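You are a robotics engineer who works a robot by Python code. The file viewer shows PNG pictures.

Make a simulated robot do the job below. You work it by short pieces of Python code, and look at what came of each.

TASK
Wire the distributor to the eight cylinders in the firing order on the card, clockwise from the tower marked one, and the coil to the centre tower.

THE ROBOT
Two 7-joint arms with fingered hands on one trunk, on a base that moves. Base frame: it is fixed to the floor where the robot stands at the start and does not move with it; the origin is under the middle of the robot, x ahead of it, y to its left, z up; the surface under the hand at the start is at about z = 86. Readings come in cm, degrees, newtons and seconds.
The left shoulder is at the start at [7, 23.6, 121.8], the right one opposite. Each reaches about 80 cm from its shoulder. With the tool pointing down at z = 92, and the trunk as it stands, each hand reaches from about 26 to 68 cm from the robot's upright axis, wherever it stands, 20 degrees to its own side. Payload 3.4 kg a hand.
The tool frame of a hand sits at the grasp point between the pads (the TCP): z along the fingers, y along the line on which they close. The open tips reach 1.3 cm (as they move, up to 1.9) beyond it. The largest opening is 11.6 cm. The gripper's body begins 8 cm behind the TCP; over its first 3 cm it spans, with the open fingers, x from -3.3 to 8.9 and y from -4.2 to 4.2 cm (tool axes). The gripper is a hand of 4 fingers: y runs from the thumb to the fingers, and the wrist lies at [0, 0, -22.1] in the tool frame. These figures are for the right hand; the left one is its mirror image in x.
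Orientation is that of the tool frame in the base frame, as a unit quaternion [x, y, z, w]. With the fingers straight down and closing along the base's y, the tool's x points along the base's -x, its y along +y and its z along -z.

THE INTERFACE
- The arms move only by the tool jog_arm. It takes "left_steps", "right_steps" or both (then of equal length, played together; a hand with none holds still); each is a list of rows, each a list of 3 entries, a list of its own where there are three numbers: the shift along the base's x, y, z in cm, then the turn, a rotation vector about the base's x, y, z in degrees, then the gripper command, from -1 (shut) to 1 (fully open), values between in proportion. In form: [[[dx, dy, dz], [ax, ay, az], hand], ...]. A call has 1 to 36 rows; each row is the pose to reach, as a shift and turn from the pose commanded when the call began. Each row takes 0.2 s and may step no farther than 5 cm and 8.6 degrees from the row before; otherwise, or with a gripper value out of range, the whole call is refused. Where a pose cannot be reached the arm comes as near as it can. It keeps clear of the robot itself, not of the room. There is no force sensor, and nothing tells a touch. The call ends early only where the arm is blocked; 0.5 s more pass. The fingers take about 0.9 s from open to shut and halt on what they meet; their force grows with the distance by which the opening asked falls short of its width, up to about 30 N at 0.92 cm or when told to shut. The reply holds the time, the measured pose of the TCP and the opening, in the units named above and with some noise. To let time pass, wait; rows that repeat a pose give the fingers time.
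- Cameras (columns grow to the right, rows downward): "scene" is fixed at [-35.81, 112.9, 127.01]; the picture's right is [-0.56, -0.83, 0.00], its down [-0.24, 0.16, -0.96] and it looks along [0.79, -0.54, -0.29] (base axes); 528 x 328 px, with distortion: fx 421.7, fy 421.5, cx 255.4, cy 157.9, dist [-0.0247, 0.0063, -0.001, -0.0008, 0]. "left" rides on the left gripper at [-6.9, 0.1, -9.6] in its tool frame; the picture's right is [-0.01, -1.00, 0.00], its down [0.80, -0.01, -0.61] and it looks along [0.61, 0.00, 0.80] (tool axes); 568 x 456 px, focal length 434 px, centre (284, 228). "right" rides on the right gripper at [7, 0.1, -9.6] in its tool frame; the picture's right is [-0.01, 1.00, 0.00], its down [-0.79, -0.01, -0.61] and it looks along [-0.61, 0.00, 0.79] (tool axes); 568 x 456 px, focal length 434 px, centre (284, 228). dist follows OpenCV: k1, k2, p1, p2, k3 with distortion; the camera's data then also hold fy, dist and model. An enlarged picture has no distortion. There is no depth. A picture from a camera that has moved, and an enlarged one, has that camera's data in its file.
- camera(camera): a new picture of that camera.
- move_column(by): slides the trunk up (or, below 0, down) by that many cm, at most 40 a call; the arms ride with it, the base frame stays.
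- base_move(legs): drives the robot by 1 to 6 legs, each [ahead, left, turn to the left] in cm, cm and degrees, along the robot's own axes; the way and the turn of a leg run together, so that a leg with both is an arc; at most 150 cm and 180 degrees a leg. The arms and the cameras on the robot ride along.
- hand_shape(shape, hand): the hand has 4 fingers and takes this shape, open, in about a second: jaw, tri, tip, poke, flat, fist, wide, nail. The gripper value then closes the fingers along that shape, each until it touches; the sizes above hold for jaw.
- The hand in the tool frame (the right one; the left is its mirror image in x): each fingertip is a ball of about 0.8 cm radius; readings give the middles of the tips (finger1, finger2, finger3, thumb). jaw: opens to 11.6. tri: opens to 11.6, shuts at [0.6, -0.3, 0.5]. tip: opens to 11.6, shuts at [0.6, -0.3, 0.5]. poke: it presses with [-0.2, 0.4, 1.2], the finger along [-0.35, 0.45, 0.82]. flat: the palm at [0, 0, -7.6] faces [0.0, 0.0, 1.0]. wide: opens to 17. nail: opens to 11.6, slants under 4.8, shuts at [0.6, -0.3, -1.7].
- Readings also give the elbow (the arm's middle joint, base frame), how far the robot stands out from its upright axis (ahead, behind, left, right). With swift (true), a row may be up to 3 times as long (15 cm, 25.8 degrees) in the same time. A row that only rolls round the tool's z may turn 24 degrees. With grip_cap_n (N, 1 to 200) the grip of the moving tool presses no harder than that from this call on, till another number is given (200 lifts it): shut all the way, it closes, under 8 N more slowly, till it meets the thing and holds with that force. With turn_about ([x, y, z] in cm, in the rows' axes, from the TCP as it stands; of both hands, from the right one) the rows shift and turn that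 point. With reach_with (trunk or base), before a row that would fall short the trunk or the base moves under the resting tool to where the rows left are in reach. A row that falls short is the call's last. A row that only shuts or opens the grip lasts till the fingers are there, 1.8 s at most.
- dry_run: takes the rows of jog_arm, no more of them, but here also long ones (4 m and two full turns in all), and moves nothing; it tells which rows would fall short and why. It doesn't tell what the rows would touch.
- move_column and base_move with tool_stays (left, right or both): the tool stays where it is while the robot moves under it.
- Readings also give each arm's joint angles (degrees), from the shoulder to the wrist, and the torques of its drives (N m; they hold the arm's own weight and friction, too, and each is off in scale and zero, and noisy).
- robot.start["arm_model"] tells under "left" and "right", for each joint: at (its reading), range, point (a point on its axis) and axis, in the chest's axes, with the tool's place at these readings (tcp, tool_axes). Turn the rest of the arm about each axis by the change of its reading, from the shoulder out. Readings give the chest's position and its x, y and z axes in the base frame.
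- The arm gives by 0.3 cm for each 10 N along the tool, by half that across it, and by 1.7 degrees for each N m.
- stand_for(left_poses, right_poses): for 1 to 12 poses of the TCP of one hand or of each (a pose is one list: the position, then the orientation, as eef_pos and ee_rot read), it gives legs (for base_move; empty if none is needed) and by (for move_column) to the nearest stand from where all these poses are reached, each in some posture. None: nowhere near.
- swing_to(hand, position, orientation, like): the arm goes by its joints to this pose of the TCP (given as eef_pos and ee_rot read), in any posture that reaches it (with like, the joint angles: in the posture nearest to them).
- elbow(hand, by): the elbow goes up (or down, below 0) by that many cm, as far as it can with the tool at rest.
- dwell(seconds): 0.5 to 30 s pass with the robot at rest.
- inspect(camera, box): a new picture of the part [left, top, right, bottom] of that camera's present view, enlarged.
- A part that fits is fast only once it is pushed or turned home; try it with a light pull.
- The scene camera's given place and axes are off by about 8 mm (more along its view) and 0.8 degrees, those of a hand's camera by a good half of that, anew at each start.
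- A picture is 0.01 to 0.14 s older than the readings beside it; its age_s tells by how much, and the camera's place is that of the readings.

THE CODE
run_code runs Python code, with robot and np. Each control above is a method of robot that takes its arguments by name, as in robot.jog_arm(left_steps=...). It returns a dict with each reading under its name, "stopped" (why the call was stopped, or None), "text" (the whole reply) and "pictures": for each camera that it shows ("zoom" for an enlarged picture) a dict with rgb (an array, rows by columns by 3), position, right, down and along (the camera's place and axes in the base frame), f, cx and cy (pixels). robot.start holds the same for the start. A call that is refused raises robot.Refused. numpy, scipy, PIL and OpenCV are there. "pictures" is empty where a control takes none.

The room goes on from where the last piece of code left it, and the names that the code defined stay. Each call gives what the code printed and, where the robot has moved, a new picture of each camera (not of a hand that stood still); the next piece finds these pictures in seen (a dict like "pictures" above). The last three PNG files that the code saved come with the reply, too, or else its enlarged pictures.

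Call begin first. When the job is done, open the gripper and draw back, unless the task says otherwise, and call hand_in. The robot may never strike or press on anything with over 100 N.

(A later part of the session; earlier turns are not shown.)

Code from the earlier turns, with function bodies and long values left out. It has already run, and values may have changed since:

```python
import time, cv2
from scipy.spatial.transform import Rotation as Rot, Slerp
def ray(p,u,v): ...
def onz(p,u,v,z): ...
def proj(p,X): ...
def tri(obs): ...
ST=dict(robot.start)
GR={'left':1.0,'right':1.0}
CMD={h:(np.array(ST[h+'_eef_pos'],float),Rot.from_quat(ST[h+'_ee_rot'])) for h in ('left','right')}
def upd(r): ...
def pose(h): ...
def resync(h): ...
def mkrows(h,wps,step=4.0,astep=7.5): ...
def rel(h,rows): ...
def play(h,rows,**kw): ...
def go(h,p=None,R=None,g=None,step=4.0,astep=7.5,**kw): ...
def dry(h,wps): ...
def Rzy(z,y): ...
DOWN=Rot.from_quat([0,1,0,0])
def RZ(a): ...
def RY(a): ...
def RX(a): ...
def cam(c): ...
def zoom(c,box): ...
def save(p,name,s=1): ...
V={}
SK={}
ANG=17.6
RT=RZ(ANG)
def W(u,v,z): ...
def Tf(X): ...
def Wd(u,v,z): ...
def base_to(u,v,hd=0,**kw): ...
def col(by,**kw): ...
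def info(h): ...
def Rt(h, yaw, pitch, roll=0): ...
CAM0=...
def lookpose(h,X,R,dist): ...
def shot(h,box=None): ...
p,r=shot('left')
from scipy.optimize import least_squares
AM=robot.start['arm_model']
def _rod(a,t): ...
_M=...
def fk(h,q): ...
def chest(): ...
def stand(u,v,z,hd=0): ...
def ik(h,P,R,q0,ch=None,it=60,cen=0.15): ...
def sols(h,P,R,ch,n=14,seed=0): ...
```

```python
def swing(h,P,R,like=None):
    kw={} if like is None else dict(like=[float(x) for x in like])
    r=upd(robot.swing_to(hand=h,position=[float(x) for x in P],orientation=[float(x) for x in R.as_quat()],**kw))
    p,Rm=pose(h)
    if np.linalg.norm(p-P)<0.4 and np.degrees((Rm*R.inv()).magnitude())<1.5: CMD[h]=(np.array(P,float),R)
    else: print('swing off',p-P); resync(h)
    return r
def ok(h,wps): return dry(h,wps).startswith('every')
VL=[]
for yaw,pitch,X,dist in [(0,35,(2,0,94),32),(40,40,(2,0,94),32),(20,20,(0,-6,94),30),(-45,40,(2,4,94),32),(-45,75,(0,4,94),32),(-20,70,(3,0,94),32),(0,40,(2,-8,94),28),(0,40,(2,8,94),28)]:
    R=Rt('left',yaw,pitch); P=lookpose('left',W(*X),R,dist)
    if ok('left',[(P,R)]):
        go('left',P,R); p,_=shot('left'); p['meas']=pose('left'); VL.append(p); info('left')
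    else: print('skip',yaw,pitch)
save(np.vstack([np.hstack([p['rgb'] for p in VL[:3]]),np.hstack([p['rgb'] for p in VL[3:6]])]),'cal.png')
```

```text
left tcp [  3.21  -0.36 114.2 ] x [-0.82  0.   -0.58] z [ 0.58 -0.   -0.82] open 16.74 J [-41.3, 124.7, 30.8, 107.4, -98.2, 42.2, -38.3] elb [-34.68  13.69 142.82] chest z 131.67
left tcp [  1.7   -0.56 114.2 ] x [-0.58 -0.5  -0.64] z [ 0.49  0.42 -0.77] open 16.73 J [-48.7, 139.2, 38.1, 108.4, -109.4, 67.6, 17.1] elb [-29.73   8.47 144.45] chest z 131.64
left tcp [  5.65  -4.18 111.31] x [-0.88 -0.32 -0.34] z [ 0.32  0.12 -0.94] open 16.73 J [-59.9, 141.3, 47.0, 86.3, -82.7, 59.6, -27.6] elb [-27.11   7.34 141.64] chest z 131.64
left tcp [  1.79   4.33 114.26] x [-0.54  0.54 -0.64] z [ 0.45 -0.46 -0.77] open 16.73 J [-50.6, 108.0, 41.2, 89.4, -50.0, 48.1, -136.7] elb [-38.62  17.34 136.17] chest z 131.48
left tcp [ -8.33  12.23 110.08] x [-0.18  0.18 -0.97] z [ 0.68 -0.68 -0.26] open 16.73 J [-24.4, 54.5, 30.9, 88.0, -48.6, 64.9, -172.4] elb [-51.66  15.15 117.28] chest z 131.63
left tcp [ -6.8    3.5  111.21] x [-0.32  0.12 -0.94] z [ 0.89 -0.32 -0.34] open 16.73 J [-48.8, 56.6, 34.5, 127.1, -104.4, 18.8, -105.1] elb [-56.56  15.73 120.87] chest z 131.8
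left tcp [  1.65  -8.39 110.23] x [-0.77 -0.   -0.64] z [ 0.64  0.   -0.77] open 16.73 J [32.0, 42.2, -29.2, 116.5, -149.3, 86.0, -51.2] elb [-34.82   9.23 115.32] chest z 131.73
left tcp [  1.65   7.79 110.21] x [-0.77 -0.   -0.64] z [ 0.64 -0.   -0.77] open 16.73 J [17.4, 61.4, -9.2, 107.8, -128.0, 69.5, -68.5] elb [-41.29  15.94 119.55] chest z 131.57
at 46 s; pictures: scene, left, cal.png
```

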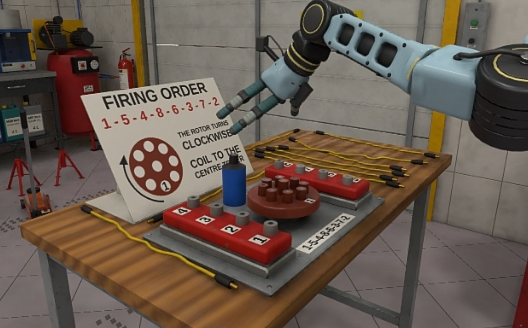

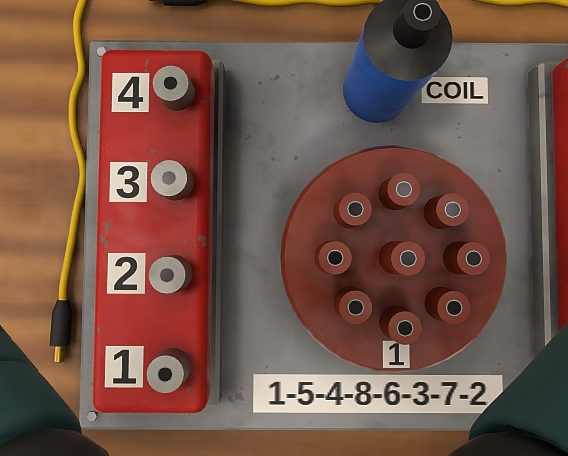

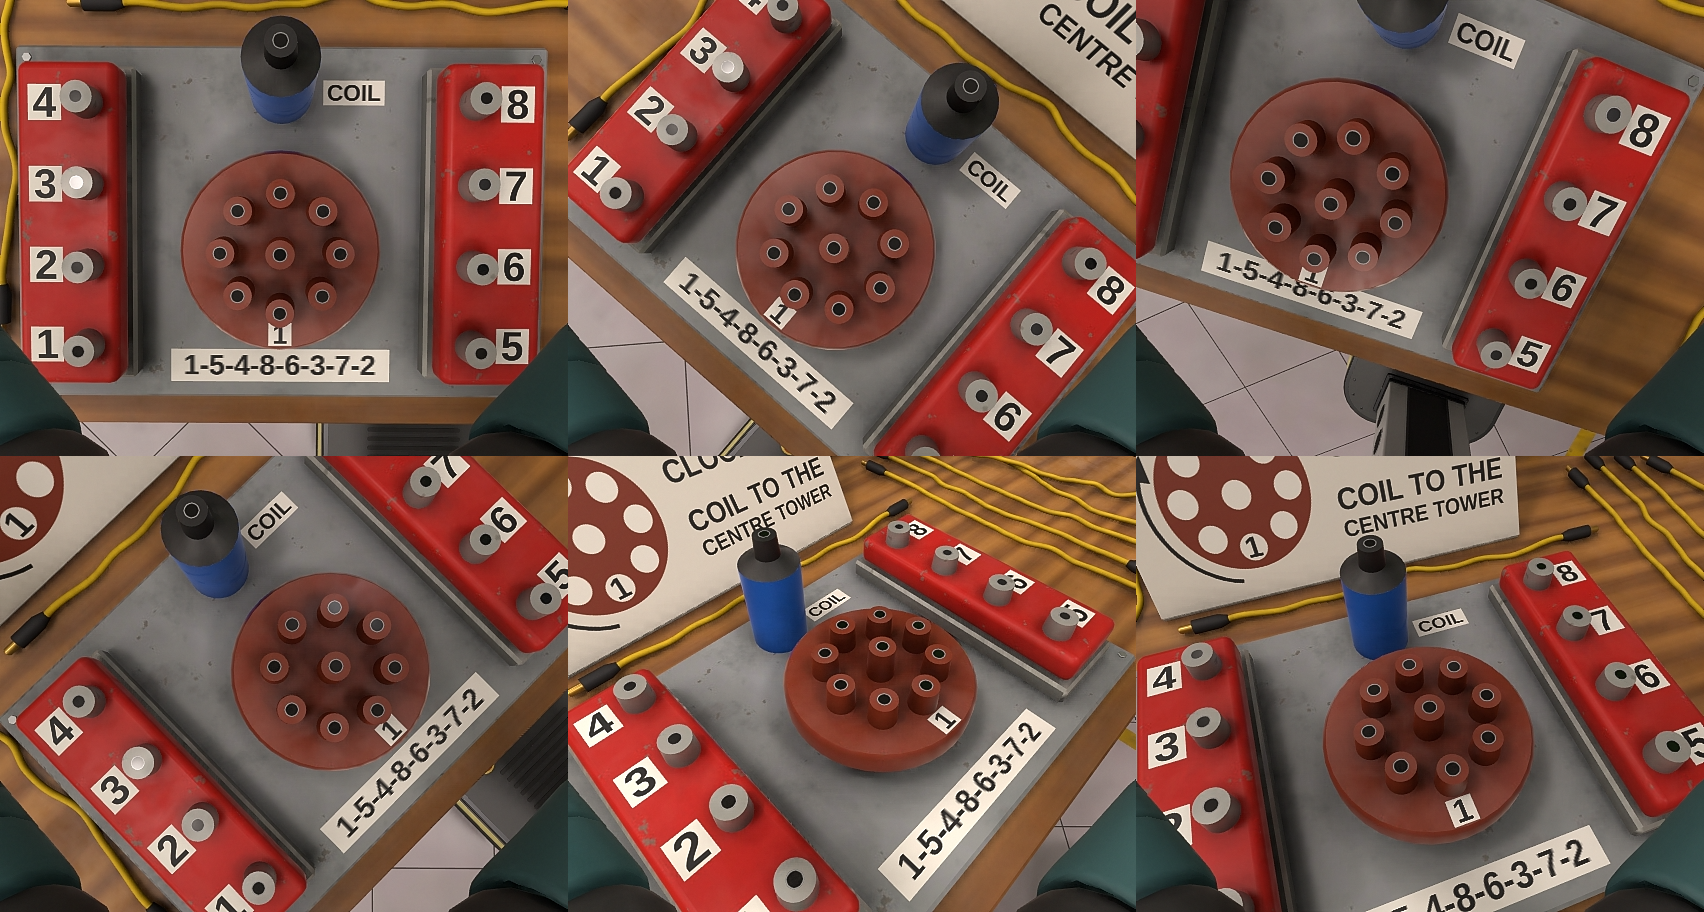

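```python
from scipy.ndimage import map_coordinates, gaussian_filter
def projN(p,X):
    d=np.asarray(X,float)-p['position']; z=d@p['along']
    x=d@p['right']/z; y=d@p['down']/z
    if p.get('dist') is not None:
        k1,k2,p1,p2,k3=p['dist']; r2=x*x+y*y; s=1+k1*r2+k2*r2*r2+k3*r2**3
        x,y=x*s+2*p1*x*y+p2*(r2+2*x*x), y*s+p1*(r2+2*y*y)+2*p2*x*y
    return np.stack([p['cx']+p['f']*x,p['cy']+p.get('fy',p['f'])*y],-1)
def rect(p,X,half=1.6,res=0.02):
    n=int(round(half/res)); g=np.arange(-n,n+1)*res
    a,b=np.meshgrid(g,g)   # image right = -v, image down = -u
    Pw=np.array(X)+RT.apply(np.stack([-b.ravel(),-a.ravel(),0*a.ravel()],1))
    uv=projN(p,Pw).reshape(2*n+1,2*n+1,2).astype(np.float32)
    return cv2.remap(np.ascontiguousarray(p['rgb']),uv[...,0],uv[...,1],cv2.INTER_CUBIC)
def findhole(p,X,r=0.39,search=0.9,res=0.02):
    uv=proj(p,X); H,Wd_=p['rgb'].shape[:2]
    if not(12<uv[0]<Wd_-12 and 12<uv[1]<H-12): return None
    half=search+r+0.25
    im=rect(p,X,half,res).astype(np.float32).mean(2); n=im.shape[0]//2
    k=int((r+0.2)/res); g=np.arange(-k,k+1)*res; rr=np.hypot(*np.meshgrid(g,g))
    ker=np.exp(-((rr-r-0.06)/0.045)**2); ker/=ker.sum(); k2=np.exp(-((rr-r+0.09)/0.06)**2); k2/=k2.sum()
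    sc=cv2.filter2D(im,-1,(ker-k2).astype(np.float32))
    m=int(search/res); sub=sc[n-m:n+m+1,n-m:n+m+1]; i,j=np.unravel_index(sub.argmax(),sub.shape)
    Xf=np.array(X)+RT.apply([-(i-m)*res,-(j-m)*res,0])
    return proj(p,Xf),float(sub.max()),Xf
OBS=[];tiles=[]
for vi,p in enumerate(VL):
    row=[]
    for k in SK:
        f=findhole(p,SK[k])
        if f is None: row.append(np.zeros((61,61,3),np.uint8)); continue
        t=rect(p,f[2],1.2,0.04); cv2.circle(t,(30,30),1,(0,255,0) if f[1]>35 else (255,0,255),-1); row.append(t)
        if f[1]>35: OBS.append(('left',vi,k,f[0]))
    tiles.append(np.hstack(row))
save(np.vstack(tiles),'t.png',1.4); print(len(OBS))
```

```text
119
at 46 s; pictures: t.png
```

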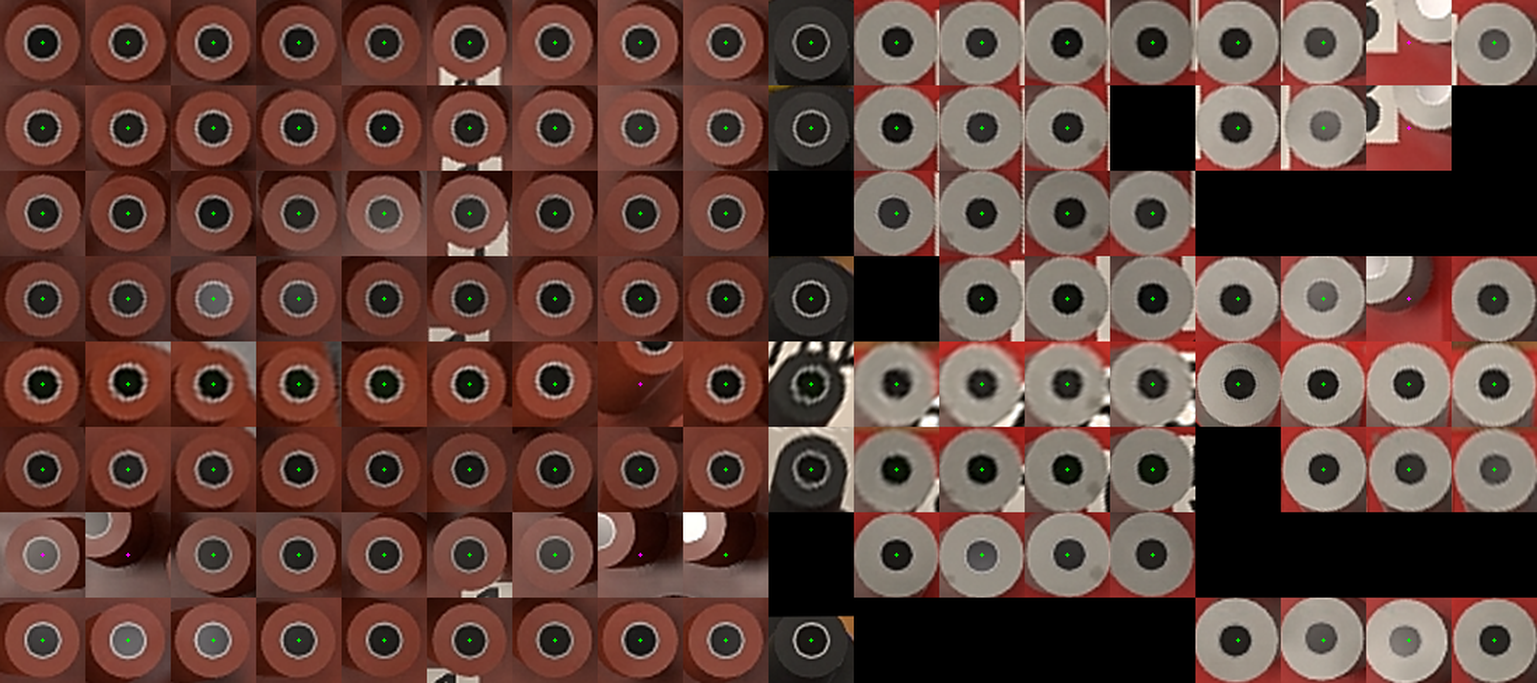

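```python
DL={'left':np.zeros(6),'right':np.zeros(6),'scene':np.zeros(6)}
def corr(p,d=None,h=None):
    if d is None: d=DL[h or p['hand']]
    q=dict(p); M=np.column_stack([p['right'],p['down'],p['along']])
    U,_,Vt=np.linalg.svd(M); M=U@Vt
    M2=M@Rot.from_rotvec(np.radians(d[3:])).as_matrix()
    q['position']=np.array(p['position'])+M@d[:3]; q['right'],q['down'],q['along']=M2.T
    return q
keys=list(SK)
def BA(views,obs,hands,sp=0.06,sa=0.1,fixpts=False):
    nv=len(views)
    x0=np.r_[np.concatenate([DL[h] for h in hands]),np.concatenate([SK[k] for k in keys]),np.zeros(6*nv)]
    nh=6*len(hands); npt=3*len(keys)
    byv=[[ (keys.index(k),uv) for (h,vi,k,uv) in obs if vi==i] for i in range(nv)]
    def res(x):
        P=x[nh:nh+npt].reshape(-1,3); dv=x[nh+npt:].reshape(-1,6); out=[]
        for i,p in enumerate(views):
            if not byv[i]: continue
            j=hands.index(p['hand']); q=corr(p,x[6*j:6*j+6]+dv[i])
            out.append(((projN(q,P[[a for a,b in byv[i]]])-np.array([b for a,b in byv[i]]))/(0.3*p['f']/434)).ravel())
        out.append((dv/np.array([sp]*3+[sa]*3)).ravel())
        out.append(x[:nh]/np.tile([0.6]*3+[0.6]*3,len(hands)))
        return np.concatenate(out)
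    s=least_squares(res,x0,loss='soft_l1',f_scale=2.0)
    return s.x[:nh].reshape(-1,6),s.x[nh:nh+npt].reshape(-1,3),s.x[nh+npt:].reshape(-1,6),s
d,P,dv,s=BA(VL,OBS,['left'])
print(d); print(dv); print(np.percentile(np.abs(s.fun[:2*len(OBS)])*0.3,[50,90,99,100]))
for k,X in zip(keys,P): print(k,Tf(X))
for p in VL:
    Pm,Rm=p['meas'];Pc,Rc=p['cmd']
    print(Rm.inv().apply(p['position']-Pm),Rc.inv().apply(p['position']-Pc),Pm-Pc,np.degrees((Rm*Rc.inv()).as_rotvec()))
```

```text
[[ 0.25 -0.35 -0.26  0.18 -0.36 -0.23]]
[[ 0.01  0.08  0.01 -0.06  0.05 -0.03]
 [-0.01  0.01  0.    0.01  0.02  0.12]
 [ 0.01 -0.01  0.06 -0.05 -0.   -0.13]
 [-0.02 -0.02  0.01  0.01  0.   -0.03]
 [ 0.05  0.07  0.   -0.04 -0.05 -0.04]
 [-0.05 -0.05  0.03  0.1   0.06 -0.04]
 [ 0.   -0.03 -0.01  0.04 -0.09  0.09]
 [ 0.01 -0.03 -0.14  0.01 -0.01  0.05]]
[ 0.11  0.34  1.09 15.77]
C [ 0.68 -0.02 95.65]
N [ 5.06 -0.   94.81]
NE [ 3.79 -3.1  94.85]
E [ 0.7  -4.4  94.83]
SE [-2.4  -3.14 94.84]
S [-3.7  -0.04 94.86]
SW [-2.45  3.06 94.85]
W [ 0.66  4.36 94.85]
NW [ 3.75  3.08 94.81]
coil [14.43  0.05 98.79]
c8 [ 12.29 -15.17  93.84]
c7 [  5.94 -15.21  93.84]
c6 [ -0.43 -15.2   93.89]
c5 [ -6.81 -15.32  93.82]
c1 [-7.   15.17 93.77]
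c2 [-0.65 15.17 93.91]
c3 [ 5.82 15.24 93.74]
c4 [12.19 15.3  93.78]
[-7.02  0.22 -9.57] [-7.07 -0.04 -9.58] [ 0.13 -0.23  0.05] [ 0.05 -0.1  -0.09]
[-6.9  -0.01 -9.59] [-6.93 -0.16 -9.6 ] [ 0.13 -0.06  0.02] [0.03 0.04 0.35]
[-6.96  0.11 -9.6 ] [-7.17  0.02 -9.58] [0.23 0.02 0.05] [-0.15 -0.01  0.17]
[-6.86  0.03 -9.57] [-7.09  0.25 -9.49] [0.29 0.06 0.08] [-0.16  0.07  0.12]
[-7.02  0.23 -9.61] [-7.01  0.26 -9.24] [ 0.33 -0.14 -0.1 ] [ 0.01 -0.04  0.02]
[-6.74  0.02 -9.67] [-6.84  0.01 -9.5 ] [0.21 0.03 0.04] [ 0.11 -0.12  0.24]
[-6.89  0.14 -9.52] [-6.99 -0.16 -9.5 ] [ 0.16 -0.26  0.05] [0.01 0.12 0.16]
[-6.9   0.06 -9.5 ] [-6.98 -0.03 -9.47] [ 0.1  -0.09  0.03] [-0.15 -0.01 -0.03]
at 46 s; pictures: none, as the robot has not moved
```

```python
DL['left']=d[0].copy()
for k,X in zip(keys,P): SK[k]=X.copy()
def avgshot(h,box=None,n=4):
    p,_=shot(h,box); ps=[p]+[shot(h,box)[0] for _ in range(n-1)]
    q=dict(p)
    for k in ('position','right','down','along'): q[k]=np.mean([x[k] for x in ps],0)
    q['rgb']=np.mean([x['rgb'].astype(np.float32) for x in ps],0).round().astype(np.uint8)
    q['spread']=np.std([x['position'] for x in ps],0)
    return q
def boxat(h,X,half):
    p,_=shot(h); uv=proj(corr(p),X); H,Wd_=p['rgb'].shape[:2]; hh=half*H/Wd_
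    l=int(np.clip(uv[0]-half,0,Wd_-2*half)); t=int(np.clip(uv[1]-hh,0,H-2*hh))
    return [l,t,int(l+2*half),int(t+2*hh)]
XA=onz(corr(V['c'],h='left'),241,394,87.2); print(Tf(XA))
Z=[]
for yaw,pitch in [(0,60),(0,10)]:
    R=Rt('left',yaw,pitch); Pp=lookpose('left',XA+Wd(4 if pitch>40 else 0,0,0),R,27 if pitch<40 else 34)
    print(Tf(Pp),dry('left',[(Pp,R)])[:250])
```

```text
[-10.75 -35.06  87.2 ]
[-14.99 -35.16 107.8 ] every row is in reach
left fingertips at the last pose, as now bent (base frame): [[23.7, 30.1, 110.1], [21.8, 29.6, 106.9], [27.5, 11.7, 106.8], [29.4, 12.5, 110.0]]
[ -3.48 -35.16 100.53] every row is in reach
left fingertips at the last pose, as now bent (base frame): [[36.4, 34.2, 102.2], [32.8, 33.1, 101.6], [38.5, 15.2, 101.6], [42.1, 16.5, 102.0]]
at 46 s; pictures: scene
```

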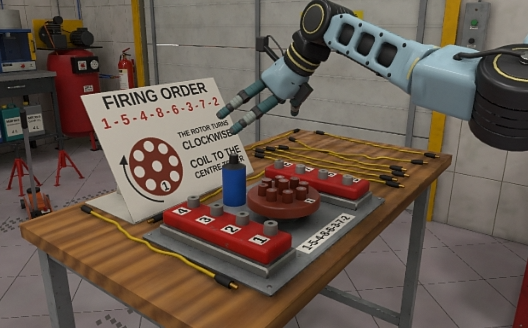

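```python
Z=[]
for yaw,pitch in [(0,60),(0,10)]:
    R=Rt('left',yaw,pitch); Pp=lookpose('left',XA+Wd(4 if pitch>40 else 0,0,0),R,27 if pitch<40 else 34)
    if pitch>40: go('left',W(-10,-20,112),R)
    go('left',Pp,R); info('left')
    z=corr(avgshot('left',boxat('left',XA+Wd(0,-2,0),85))); Z.append(z); print(z['spread'],z['f']); save(z,f'z{pitch}.png',2)
```

```text
left tcp [-14.58 -35.32 107.7 ] x [-0.5   0.   -0.87] z [ 0.87  0.   -0.5 ] open 16.73 J [100.4, -5.4, -119.8, 121.7, -142.4, 100.4, 45.9] elb [-21.35 -13.21 134.97] chest z 131.62
[0. 0. 0.] 1450.3
left tcp [ -3.19 -35.39 100.54] x [-0.98  0.   -0.18] z [ 0.18 -0.   -0.98] open 16.73 J [89.3, 4.0, -106.1, 73.6, -96.1, 71.0, -17.5] elb [-20.56  -8.92 130.84] chest z 131.72
[0. 0. 0.] 1450.3
at 54 s; pictures: scene, left, z60.png, z10.png
```

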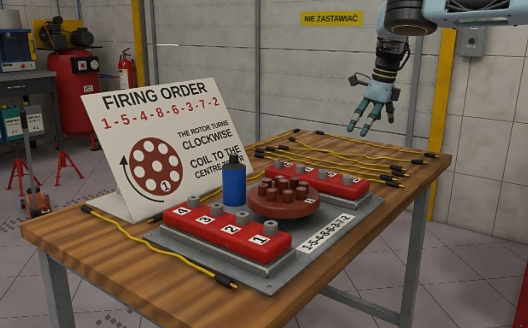

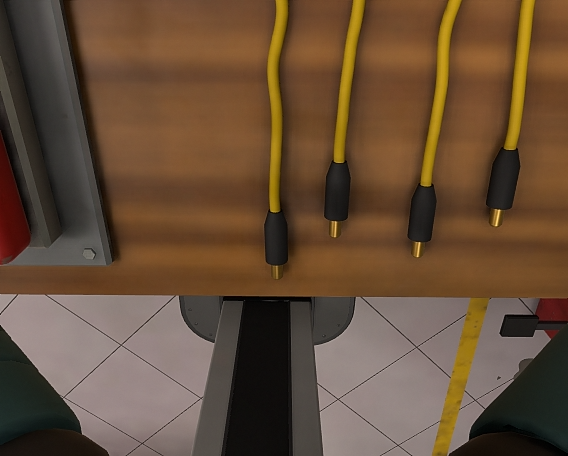

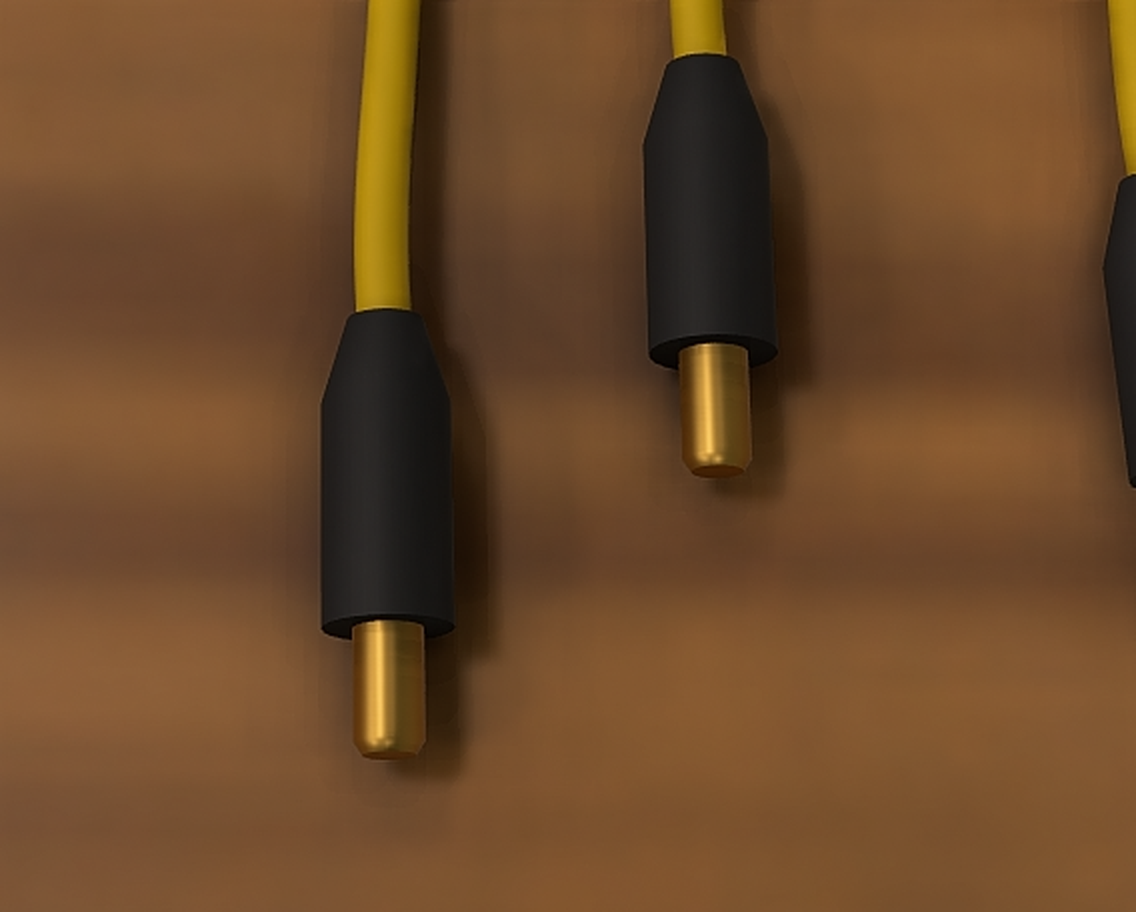

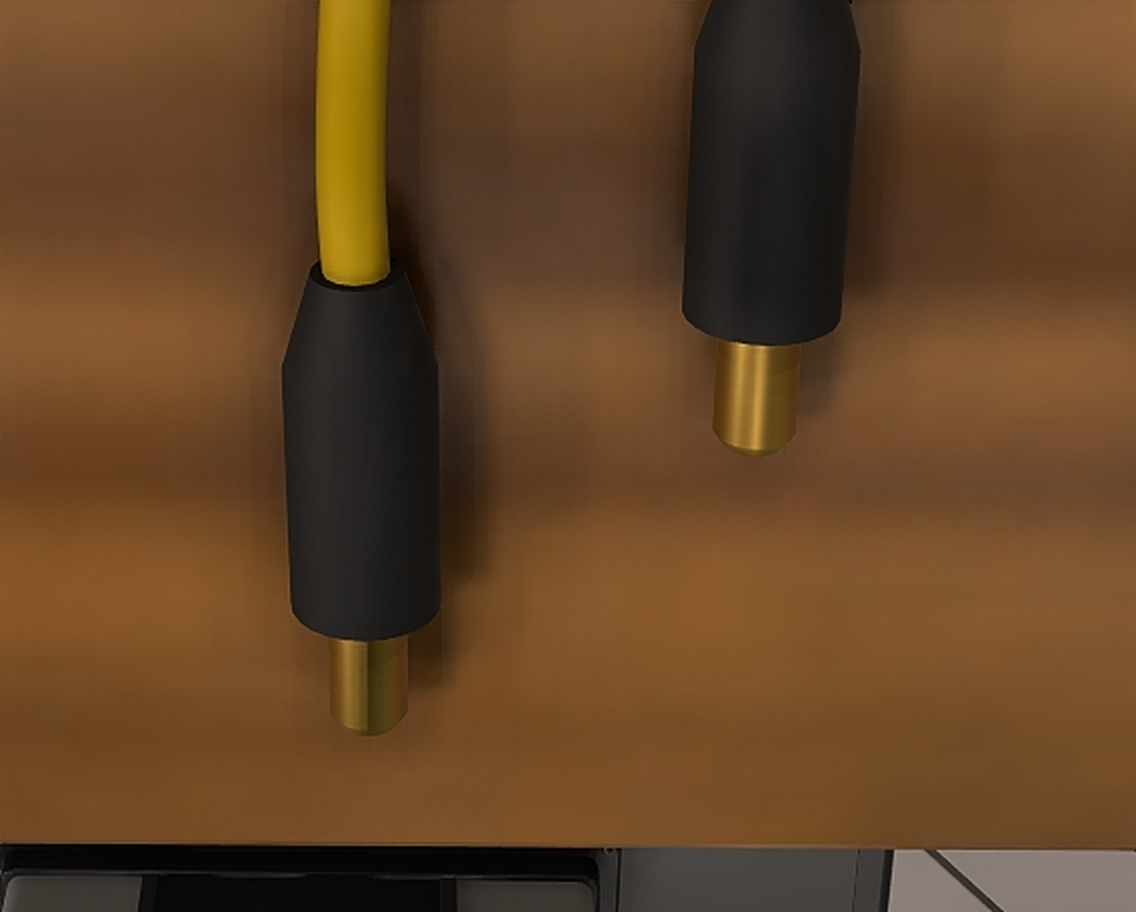

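```python
def T2(a,b): return tri([(Z[0],a[0]/2-.25,a[1]/2-.25),(Z[1],b[0]/2-.25,b[1]/2-.25)])
fl=T2((321,627),(292,607)); fr=T2((455,627),(441,607))
sl=T2((321,401),(282,364)); sr=T2((451,401),(439,362))
rl=T2((348,316),(309,272)); rr=T2((421,316),(405,272))
pl=T2((353,742),(331,711)); pr=T2((426,742),(408,711))
for n,a,b in [('front',fl,fr),('shoulder',sl,sr),('rear',rl,rr),('pin',pl,pr)]: print(n,Tf((a[0]+b[0])/2),'dia',np.linalg.norm(a[0]-b[0]),a[1])
print('tip',Tf(T2((390,754),(369,722))[0]))
print('cable',np.linalg.norm(onz(Z[0],356/2,280/2,87.2)-onz(Z[0],409/2,280/2,87.2)))
```

```text
front [-12.55 -35.07  86.89] dia 1.4713520468004189 [0.036519007814242985, 0.03651900781424066]
shoulder [ -9.93 -35.    86.78] dia 1.4836739568710549 [0.03371934673077408, 0.03371934673077864]
rear [ -8.95 -34.96  86.88] dia 0.8649677124166313 [0.02109052170422734, 0.021090521704229814]
pin [-13.8  -35.11  86.84] dia 0.7837793624413266 [0.035504256631991055, 0.03550425663199939]
tip [-13.93 -35.11  86.84]
cable 0.608919471134412
at 54 s; pictures: none, as the robot has not moved
```

```python
go('left',W(-5,-30,112),Rt('left',0,20))
upd(robot.hand_shape(shape='jaw',hand='left')); GR['left']=1
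go('left',g=-0.76)
R=Rt('left',0,90); Pp=W(4,0,108)
print(dry('left',[(Pp,R)])[:400])
for q,m,pts in sols('left',Pp,R,chest()): print(q.round(0),round(m),Tf(pts[3]))
```

```text
!! left err 2.19 1.4 s: [13.77, 2.06, 2.38, -3.62, -0.01, -0.07, 0.0]
right_elbow: [20.94, -3.12, 150.19]
left joints allow a turn about the tool's z of: [10.0, -210.0]
trunk travel left (down, up): [-82.3, 11.7]
robot x, y, heading: [-12.78, 12.43, 17.5]
stands out: [55.7, 26.3, 35.6, 32.5]
chest position: [-12.23, 12.81, 131.93]
chest axes: [[0.954, 0.2997, -0.0028], [-0.2998, 0.954, -0.0004], [0.0026, 0.0012, 1.0]]
left hand would fall short: row 3, 4, 5 (row 3: joint 5 at its end (1 is at the shoulder); short by 1.7 cm and 4.0 degrees; another posture of the arm reaches the last pose; with reach_with the robot looks for a place from which the rows are in reach)
left fingertips at the last pose, as now bent (base frame): [[34.0, 62.1, 110.0], [34.0, 62.0, 106.2], [34.9, 59.4, 106.2], [35.0, 59.3, 110.0]]
[  4.  57. -32. 107. 122.  35.  22.] 37 [-43.99  13.94 116.17]
[ -7.  10.   8. 107.  35. -12.  67.] 33 [-48.32  -3.1  104.97]
[  49.   69.  -87.  107.  -53.  -52. -141.] 31 [-38.33  16.33 123.97]
[  -7.    6.   11.  107. -136.   15. -126.] 28 [-48.04  -4.96 104.67]
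at 59 s; pictures: scene, left
```

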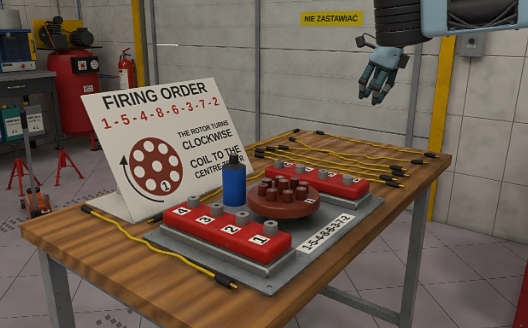

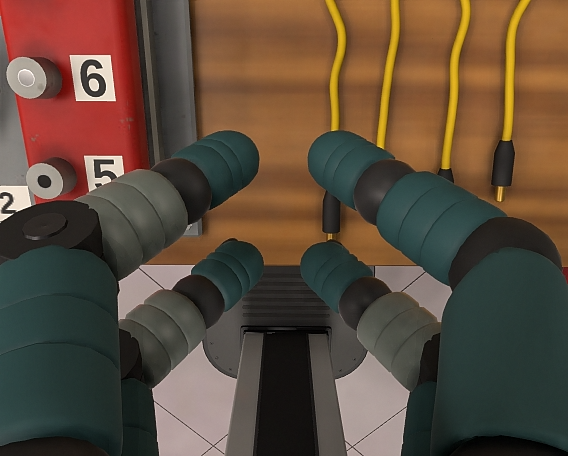

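```python
info('left')
def play(h,rows,**kw):
    r=None
    while rows:
        ch,rows=rows[:36],rows[36:]
        r=upd(robot.jog_arm(**{h+'_steps':rel(h,ch)},**kw))
        GR[h]=ch[-1][2]
        p,R=pose(h)
        e=np.linalg.norm(p-ch[-1][0]); ea=np.degrees((R*ch[-1][1].inv()).magnitude())
        if r.get('stopped') or 'short' in r['text']:
            print('!!',h,'err',round(e,2),round(ea,1),[l for l in r['text'].split('\n') if 'short' in l or 'block' in l]); resync(h); raise RuntimeError('move ended early')
        CMD[h]=(ch[-1][0],ch[-1][1])
        if e>0.6 or ea>2: print('!',h,'err',RT.inv().apply(p-ch[-1][0]),round(ea,1))
    return r
swing('left',W(0,0,112),Rt('left',0,90),like=[4,57,-32,107,122,35,22]); info('left')
r=robot.inspect(camera='scene',box=[230,40,480,195])
```

```text
left tcp [ -4.61 -30.94 110.04] x [-0.95  0.   -0.32] z [ 0.32  0.   -0.95] open 1.33 J [82.2, 18.5, -82.7, 96.6, -115.0, 91.4, -13.8] elb [-21.29  -2.17 128.49] chest z 131.93
left tcp [  0.15  -0.04 111.97] x [ 0.  0. -1.] z [ 1. -0.  0.] open 1.38 J [-5.4, 68.1, -25.5, 121.7, 129.4, 41.4, 19.1] elb [-46.24  16.79 119.96] chest z 131.79
at 64 s; pictures: scene, left, 098_zoom.png
```

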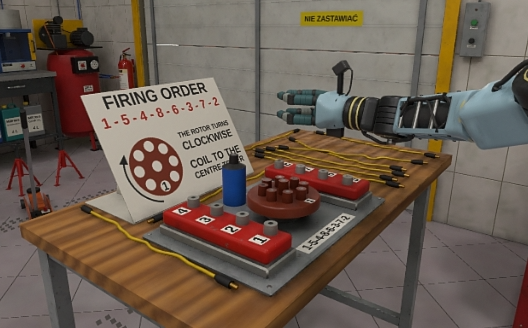

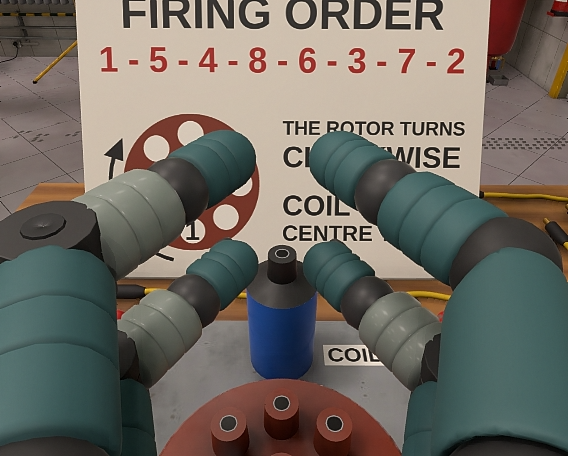

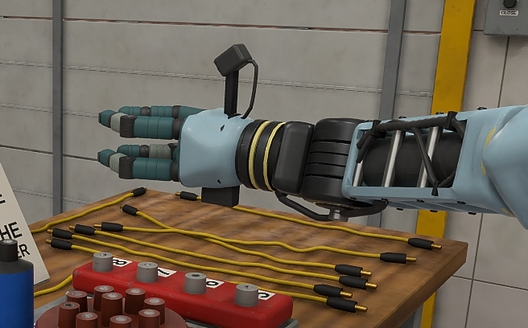

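```python
ZT=86.1; ZP=86.85
def settle(h,n=5):
    Ps=[];Rs=[]
    for i in range(n):
        upd(robot.dwell(seconds=0.5)); p,R=pose(h); Ps.append(p); Rs.append(R.as_quat())
    P=np.mean(Ps,0); R=Rot.from_quat(Rs).mean()
    CMD[h]=(P,R); return P,R
CAMT={}
def toolcam(h,n=30):
    A=[];B=[]
    for i in range(n):
        upd(robot.dwell(seconds=0.5)); p,_=shot(h); P,R=pose(h)
        A.append(R.inv().apply(p['position']-P)); B.append((R.inv()*Rot.from_matrix(np.column_stack([p['right'],p['down'],p['along']]))).as_quat())
    print(np.mean(A,0),np.std(A,0)); return np.mean(A,0),Rot.from_quat(B).mean()
CAMT['left']=toolcam('left')
def view(h,box=None,PR=None):
    p,_=shot(h,box); P,R=PR if PR is not None else CMD[h]; c,Rc=CAMT[h]
    p['position']=P+R.apply(c); p['right'],p['down'],p['along']=(R*Rc).as_matrix().T
    p['PR']=(P,R)
    return corr(p)
def circ(C,a,r,n=32):
    a=a/np.linalg.norm(a); e=np.cross(a,[0.3,0.2,0.9]); e/=np.linalg.norm(e); f=np.cross(a,e); t=np.linspace(0,2*np.pi,n,endpoint=False)
    return C+r*(np.outer(np.cos(t),e)+np.outer(np.sin(t),f))
BODY=[(0,0.75),(2.6,0.75),(3.6,0.43)]; PIN=[(0,0.4),(-1.25,0.4),(-1.4,0.28)]
def hull(p,F,b,prof):
    # b: unit vector from the front face toward the cord
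    uv=projN(p,np.vstack([circ(F+b*s,b,r,48) for s,r in prof]))
    return uv[cv2.convexHull(uv.astype(np.float32),returnPoints=False)[:,0]]
def sdist(poly,pts):
    a=poly; d=np.roll(poly,-1,0)-a; L=(d*d).sum(1)+1e-12
    w=pts[:,None]-a[None]; t=np.clip((w*d).sum(2)/L,0,1); dd=np.linalg.norm(w-t[...,None]*d,axis=2).min(1)
    cr=d[None,:,0]*w[...,1]-d[None,:,1]*w[...,0]; ins=(cr>=0).all(1)|(cr<=0).all(1)
    return np.where(ins,-dd,dd)
def draw(p,F,b,s=2,im=None):
    if im is None: im=cv2.resize(p['rgb'],None,fx=s,fy=s,interpolation=cv2.INTER_CUBIC)
    for prof in (BODY,PIN): cv2.polylines(im,[((hull(p,F,b,prof)+0.5)*s*16-8).astype(np.int32)],True,(0,255,0),1,cv2.LINE_AA,4)
    return im
def darkblobs(p,z=ZP):
    im=cv2.GaussianBlur(p['rgb'].astype(np.float32),(0,0),0.7)
    m=((im.max(2)<85)&(im[...,0]-im[...,2]<15)&(np.abs(im[...,1]-im[...,0])<10)).astype(np.uint8)
    m=cv2.morphologyEx(m,cv2.MORPH_OPEN,np.ones((3,3),np.uint8))
    cs,_=cv2.findContours(m,cv2.RETR_EXTERNAL,cv2.CHAIN_APPROX_NONE); return [c[:,0].astype(float) for c in cs if len(c)>25]
def fitflat(p,X,hd,z=ZP):
    # X: rough middle of the body; hd: rough heading (table frame) toward the cord
    uv=proj(p,X); c=min(darkblobs(p),key=lambda c:np.linalg.norm(c.mean(0)-uv))
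    M=onz(p,*c.mean(0),z); b0=Wd(np.cos(np.radians(hd)),np.sin(np.radians(hd)),0); F0=M-1.7*b0
    def un(x): return np.array([x[0],x[1],z]),Wd(np.cos(x[2]),np.sin(x[2]),0)
    s=least_squares(lambda x:sdist(hull(p,*un(x[:3]),BODY),c)-x[3],[F0[0],F0[1],np.radians(hd),0],loss='soft_l1',f_scale=1.0,diff_step=None,x_scale=[1,1,1,10])
    F,b=un(s.x); print('plug',Tf(F),'hd',round(np.degrees(s.x[2]),1),'rms',round(float(np.median(np.abs(s.fun))),2),'off',round(s.x[3],2))
    return F,b,np.degrees(s.x[2])
for z in Z: F,b,hd=fitflat(z,W(-11,-35,ZP),0)
save(draw(Z[1],F,b),'f.png')
print(dry('left',[(W(-8.5,-35,104),Rt('left',0,0))])[:300])
for q,m,pts in sols('left',W(-8.5,-35,88),Rt('left',0,0),chest()): print(q.round(0),round(m),Tf(pts[3]))
```

```text
[-6.96 -0.   -9.69] [0.01 0.02 0.01]
plug [-12.53 -35.04  86.85] hd 1.6 rms 0.44 off -1.84
plug [-12.52 -35.1   86.85] hd 1.5 rms 0.37 off -2.05
left hand would fall short: row 1, 2, 3, 4, 5 (row 1: joint 5 at its end (1 is at the shoulder); short by 0.8 cm and 2.0 degrees; another posture of the arm reaches the last pose; with reach_with the robot looks for a place from which the rows are in reach)
left fingertips at the last pose, as now b
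[  67.    1.  -99.   62. -106.   71.  -25.] 24 [-22.92 -10.31 120.73]
[ 41.  -5. -56.  62.  31. -91. 140.] 18 [-29.11 -12.64 112.35]
at 79 s; pictures: scene, f.png
```

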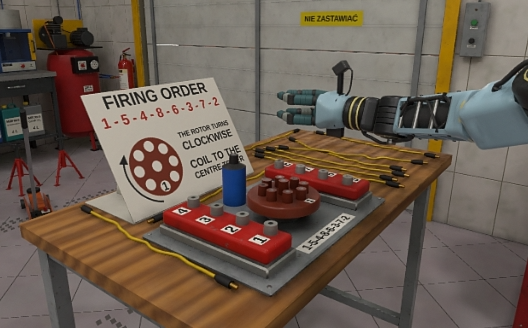

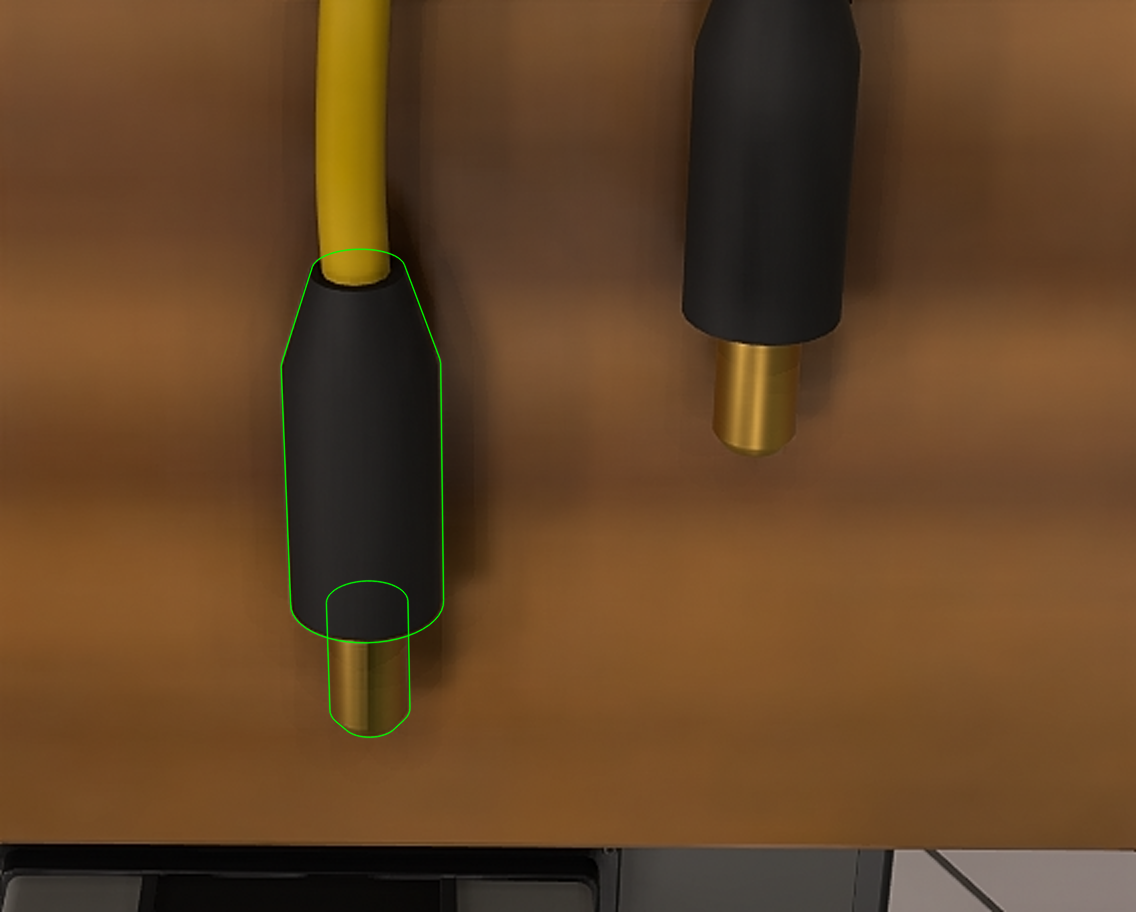

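```python
for i in range(6):
    upd(robot.dwell(seconds=0.5)); p,_=shot('left'); P,R=pose('left'); print(P,ST['left_ee_rot'],p['position'],p['along']*100,ST['robot x, y, heading'],ST['left_joint angles'])
for i in range(5):
    go('left',g=GR['left']); p,_=shot('left'); P,R=pose('left'); print(P,ST['left_ee_rot'],p['position'],R.inv().apply(p['position']-P))
for i in range(5):
    go('left',CMD['left'][0]+np.array([0,0,0.3*(-1)**i])); p,_=shot('left'); P,R=pose('left'); print(P,CMD['left'][0],ST['left_ee_rot'],p['position'],R.inv().apply(p['position']-P))
```

```text
[ 30.31  59.46 111.97] [-0.105, 0.698, 0.108, 0.7] [ 21.06  56.53 118.91] [ 76.07  23.53 -60.48] [-12.78, 12.43, 17.5] [-5.4, 68.1, -25.5, 121.6, 129.4, 41.4, 19.1]
[ 30.31  59.46 111.97] [-0.106, 0.698, 0.109, 0.7] [ 21.06  56.53 118.91] [ 76.07  23.53 -60.48] [-12.78, 12.43, 17.5] [-5.4, 68.1, -25.5, 121.6, 129.4, 41.4, 19.1]
[ 30.31  59.46 111.97] [-0.107, 0.698, 0.109, 0.7] [ 21.06  56.53 118.91] [ 76.07  23.53 -60.48] [-12.78, 12.43, 17.5] [-5.4, 68.1, -25.5, 121.6, 129.4, 41.4, 19.1]
[ 30.31  59.46 111.97] [-0.106, 0.698, 0.108, 0.7] [ 21.06  56.53 118.91] [ 76.07  23.53 -60.48] [-12.78, 12.43, 17.5] [-5.4, 68.1, -25.5, 121.6, 129.4, 41.4, 19.1]
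[ 30.31  59.46 111.97] [-0.107, 0.698, 0.11, 0.7] [ 21.06  56.53 118.91] [ 76.07  23.53 -60.48] [-12.78, 12.43, 17.5] [-5.4, 68.1, -25.5, 121.6, 129.4, 41.4, 19.2]
[ 30.31  59.46 111.97] [-0.106, 0.698, 0.109, 0.7] [ 21.06  56.53 118.91] [ 76.07  23.53 -60.48] [-12.78, 12.43, 17.5] [-5.4, 68.1, -25.5, 121.6, 129.4, 41.4, 19.1]
[ 30.31  59.46 111.97] [-0.106, 0.698, 0.107, 0.7] [ 21.06  56.53 118.91] [-6.97 -0.04 -9.68]
[ 30.31  59.46 111.97] [-0.106, 0.698, 0.108, 0.7] [ 21.06  56.53 118.91] [-6.97 -0.01 -9.68]
[ 30.31  59.46 111.97] [-0.105, 0.698, 0.108, 0.7] [ 21.06  56.53 118.91] [-6.97 -0.02 -9.68]
[ 30.31  59.46 111.97] [-0.107, 0.698, 0.109, 0.699] [ 21.06  56.53 118.91] [-6.96  0.02 -9.69]
[ 30.31  59.46 111.97] [-0.107, 0.698, 0.109, 0.699] [ 21.06  56.53 118.91] [-6.96  0.02 -9.69]
[ 30.13  59.39 112.24] [ 30.16  59.45 112.3 ] [-0.106, 0.698, 0.108, 0.7] [ 21.04  56.7  119.13] [-6.92  0.17 -9.46]
[ 30.06  59.46 111.85] [ 30.16  59.45 112.  ] [-0.107, 0.698, 0.109, 0.699] [ 20.96  56.69 118.97] [-7.14  0.13 -9.5 ]
[ 30.06  59.39 112.27] [ 30.16  59.45 112.3 ] [-0.107, 0.698, 0.109, 0.699] [ 20.9   56.71 119.32] [-7.07  0.23 -9.53]
[ 30.28  59.47 111.99] [ 30.16  59.45 112.  ] [-0.107, 0.698, 0.109, 0.699] [ 20.99  56.6  118.93] [-6.96  0.09 -9.71]
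[ 30.16  59.41 112.27] [ 30.16  59.45 112.3 ] [-0.106, 0.698, 0.109, 0.7] [ 21.09  56.6  119.26] [-7.02  0.07 -9.47]
at 87 s; pictures: scene
```

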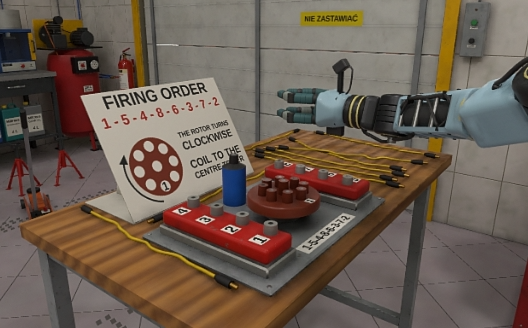

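```python
CAMT['left']=(np.array([-6.93,0.1,-9.58]),Rot.from_quat([(p['meas'][1].inv()*Rot.from_matrix(np.column_stack([p['right'],p['down'],p['along']]))).as_quat() for p in VL]).mean())
print(CAMT['left'][1].as_matrix().T.round(4))
Pp,R=W(-15,-72,118),Rt('right',90,30)
ss=sols('right',Pp,R,chest())
for q,m,pts in ss: print(q.round(0),round(m),Tf(pts[3]))
for name,Pq,Rq,su,sv in [('ins8',W(12,-15,98),Rt('right',90,90),-42,-25),('ins5',W(-7,-15,98),Rt('right',90,90),-42,-25),('pick',W(22,-30,87.4),Rt('right',150,0),-42,-25)]:
    print(name)
    for q,m,pts in sols('right',Pq,Rq,stand(su,sv,125)): print('  ',q.round(0),round(m),Tf(pts[3]))
```

```text
[[-0.01 -1.   -0.  ]
 [ 0.79 -0.01 -0.61]
 [ 0.61 -0.01  0.79]]
[ 32.  88. -21.  94. 120. -97.   9.] 18 [-44.99 -82.59 131.68]
[ 124.   -5.  115.   94. -117.  -99.  -76.] 16 [-24.7  -55.61 146.2 ]
[-13. 137. -21.  94.  -7.  71. 153.] 10 [-41.24 -74.55 150.15]
[  25.   88.  -14.   94.  -61.   97. -170.] 2 [-44.93 -82.58 131.37]
[  57.   89.  -47.   94.  -60.   96. -171.] 1 [-45.06 -82.6  132.07]
ins8
   [  65.   11. -103.   44.   15.   58.  145.] 27 [-10.65 -51.02 112.97]
   [  74.    7. -126.   44. -139.  -62.  -44.] 21 [ -9.41 -49.69 115.72]
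   [ 39.  -2. -26.  44. 107. -71.  -9.] 21 [-16.08 -46.38 105.45]
ins5
   [  58.   37. -104.  102.   25.   28.  117.] 42 [-15.53 -62.84 112.01]
   [  1.  14. -33. 102.  99. -55.   6.] 37 [-32.39 -54.01  98.15]
   [  72.   32. -121.  102. -129.  -35.  -80.] 26 [-12.31 -61.06 116.15]
pick
at 87 s; pictures: none, as the robot has not moved
```

```python
swing('right',W(-15,-72,122),Rt('right',90,30),like=[32,88,-21,94,120,-97,9]); info('right')
upd(robot.hand_shape(shape='wide',hand='right')); GR['right']=1
for yaw,pitch in [(45,-20),(30,-10),(20,0),(130,90),(140,75)]:
    print(yaw,pitch,dry('right',[(W(-25,-72,120),Rt('right',yaw,pitch))])[:150])
```

```text
right tcp [-14.94 -71.98 121.89] x [0.   0.87 0.5 ] z [ 0.    0.5  -0.87] open 11.63 J [44.2, 84.3, -22.9, 91.9, 117.7, -106.4, 14.7] elb [-43.67 -82.29 130.31] chest z 131.12
45 -20 every row is in reach
right fingertips at the last pose, as now bent (base frame): [[37.5, -19.1, 120.6], [35.8, -22.3, 121.9], [19.1, -13.6, 121.9], 
30 -10 every row is in reach
right fingertips at the last pose, as now bent (base frame): [[36.5, -21.5, 121.0], [33.9, -24.3, 121.6], [20.1, -11.6, 121.6], 
20 0 every row is in reach
right fingertips at the last pose, as now bent (base frame): [[35.3, -23.0, 121.3], [32.3, -25.3, 121.3], [20.9, -10.4, 121.3], 
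130 90 right hand would fall short: row 3, 4 (row 3: joint 3, 6 at its end (1 is at the shoulder); short by 2.3 cm and 16.0 degrees; no clear posture reaches
140 75 right hand would fall short: row 3, 4 (row 3: joint 3, 6 at its end (1 is at the shoulder); short by 2.3 cm and 15.0 degrees; no clear posture reaches
at 92 s; pictures: scene, right, left
```

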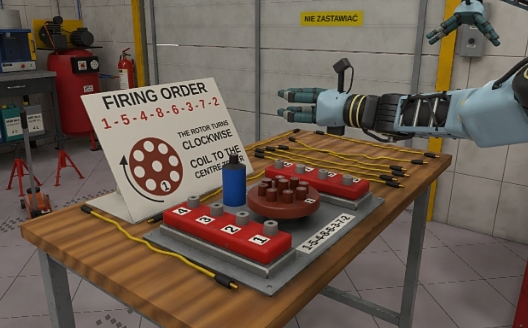

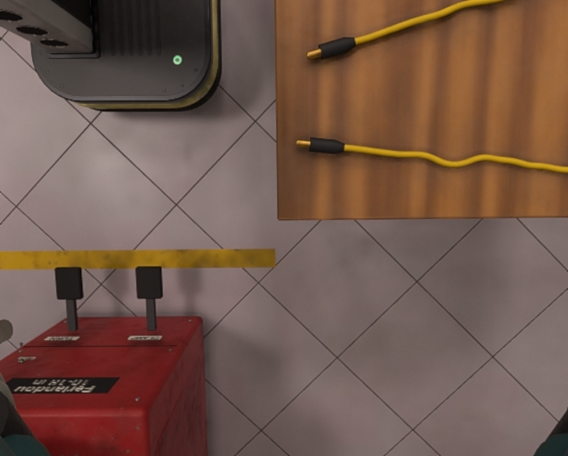

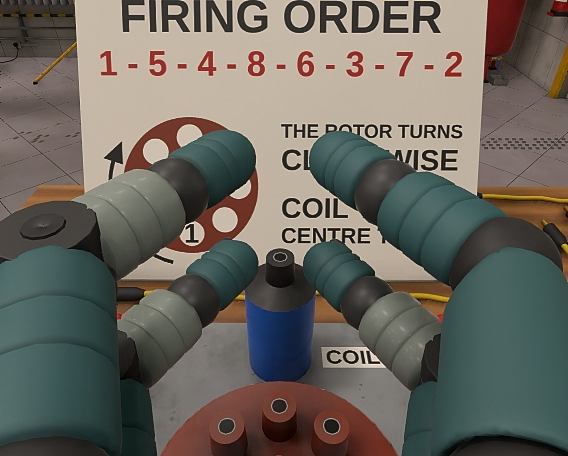

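```python
p=seen['right']; print('pedal',Tf(onz(p,148,268,8)),'box corner',Tf(onz(p,202,317,3)),'base',Tf(onz(p,220,60,15)),Tf(onz(p,150,110,15)))
go('right',W(-25,-72,122),Rt('right',35,-25)); info('right')
```

```text
pedal [-56.33 -98.7    8.  ] box corner [ -41.83 -115.54    3.  ] base [-32.29 -41.46  15.  ] [-51.38 -54.09  15.  ]
!! right err 3.75 27.2 ['right hand out of reach, approached as far as the arm can: row 8 (row 8: joint 1, 3, 6 at its end (1 is at the shoulder); short by 0.9 cm and 6.0 degrees)']
Traceback (most recent call last):
  File "code24", line 3, in <module>
    go('right',W(-25,-72,122),Rt('right',35,-25)); info('right')
    ~~^^^^^^^^^^^^^^^^^^^^^^^^^^^^^^^^^^^^^^^^^^^
  File "code3", line 43, in go
    return play(h,mkrows(h,[(p,R,g)],step,astep),**kw)
  File "code19", line 12, in play
    print('!!',h,'err',round(e,2),round(ea,1),[l for l in r['text'].split('\n') if 'short' in l or 'block' in l]); resync(h); raise RuntimeError('move ended early')
                                                                                                                              ^^^^^^^^^^^^^^^^^^^^^^^^^^^^^^^^^^^^^^
RuntimeError: move ended early
at 96 s; pictures: scene, right
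```

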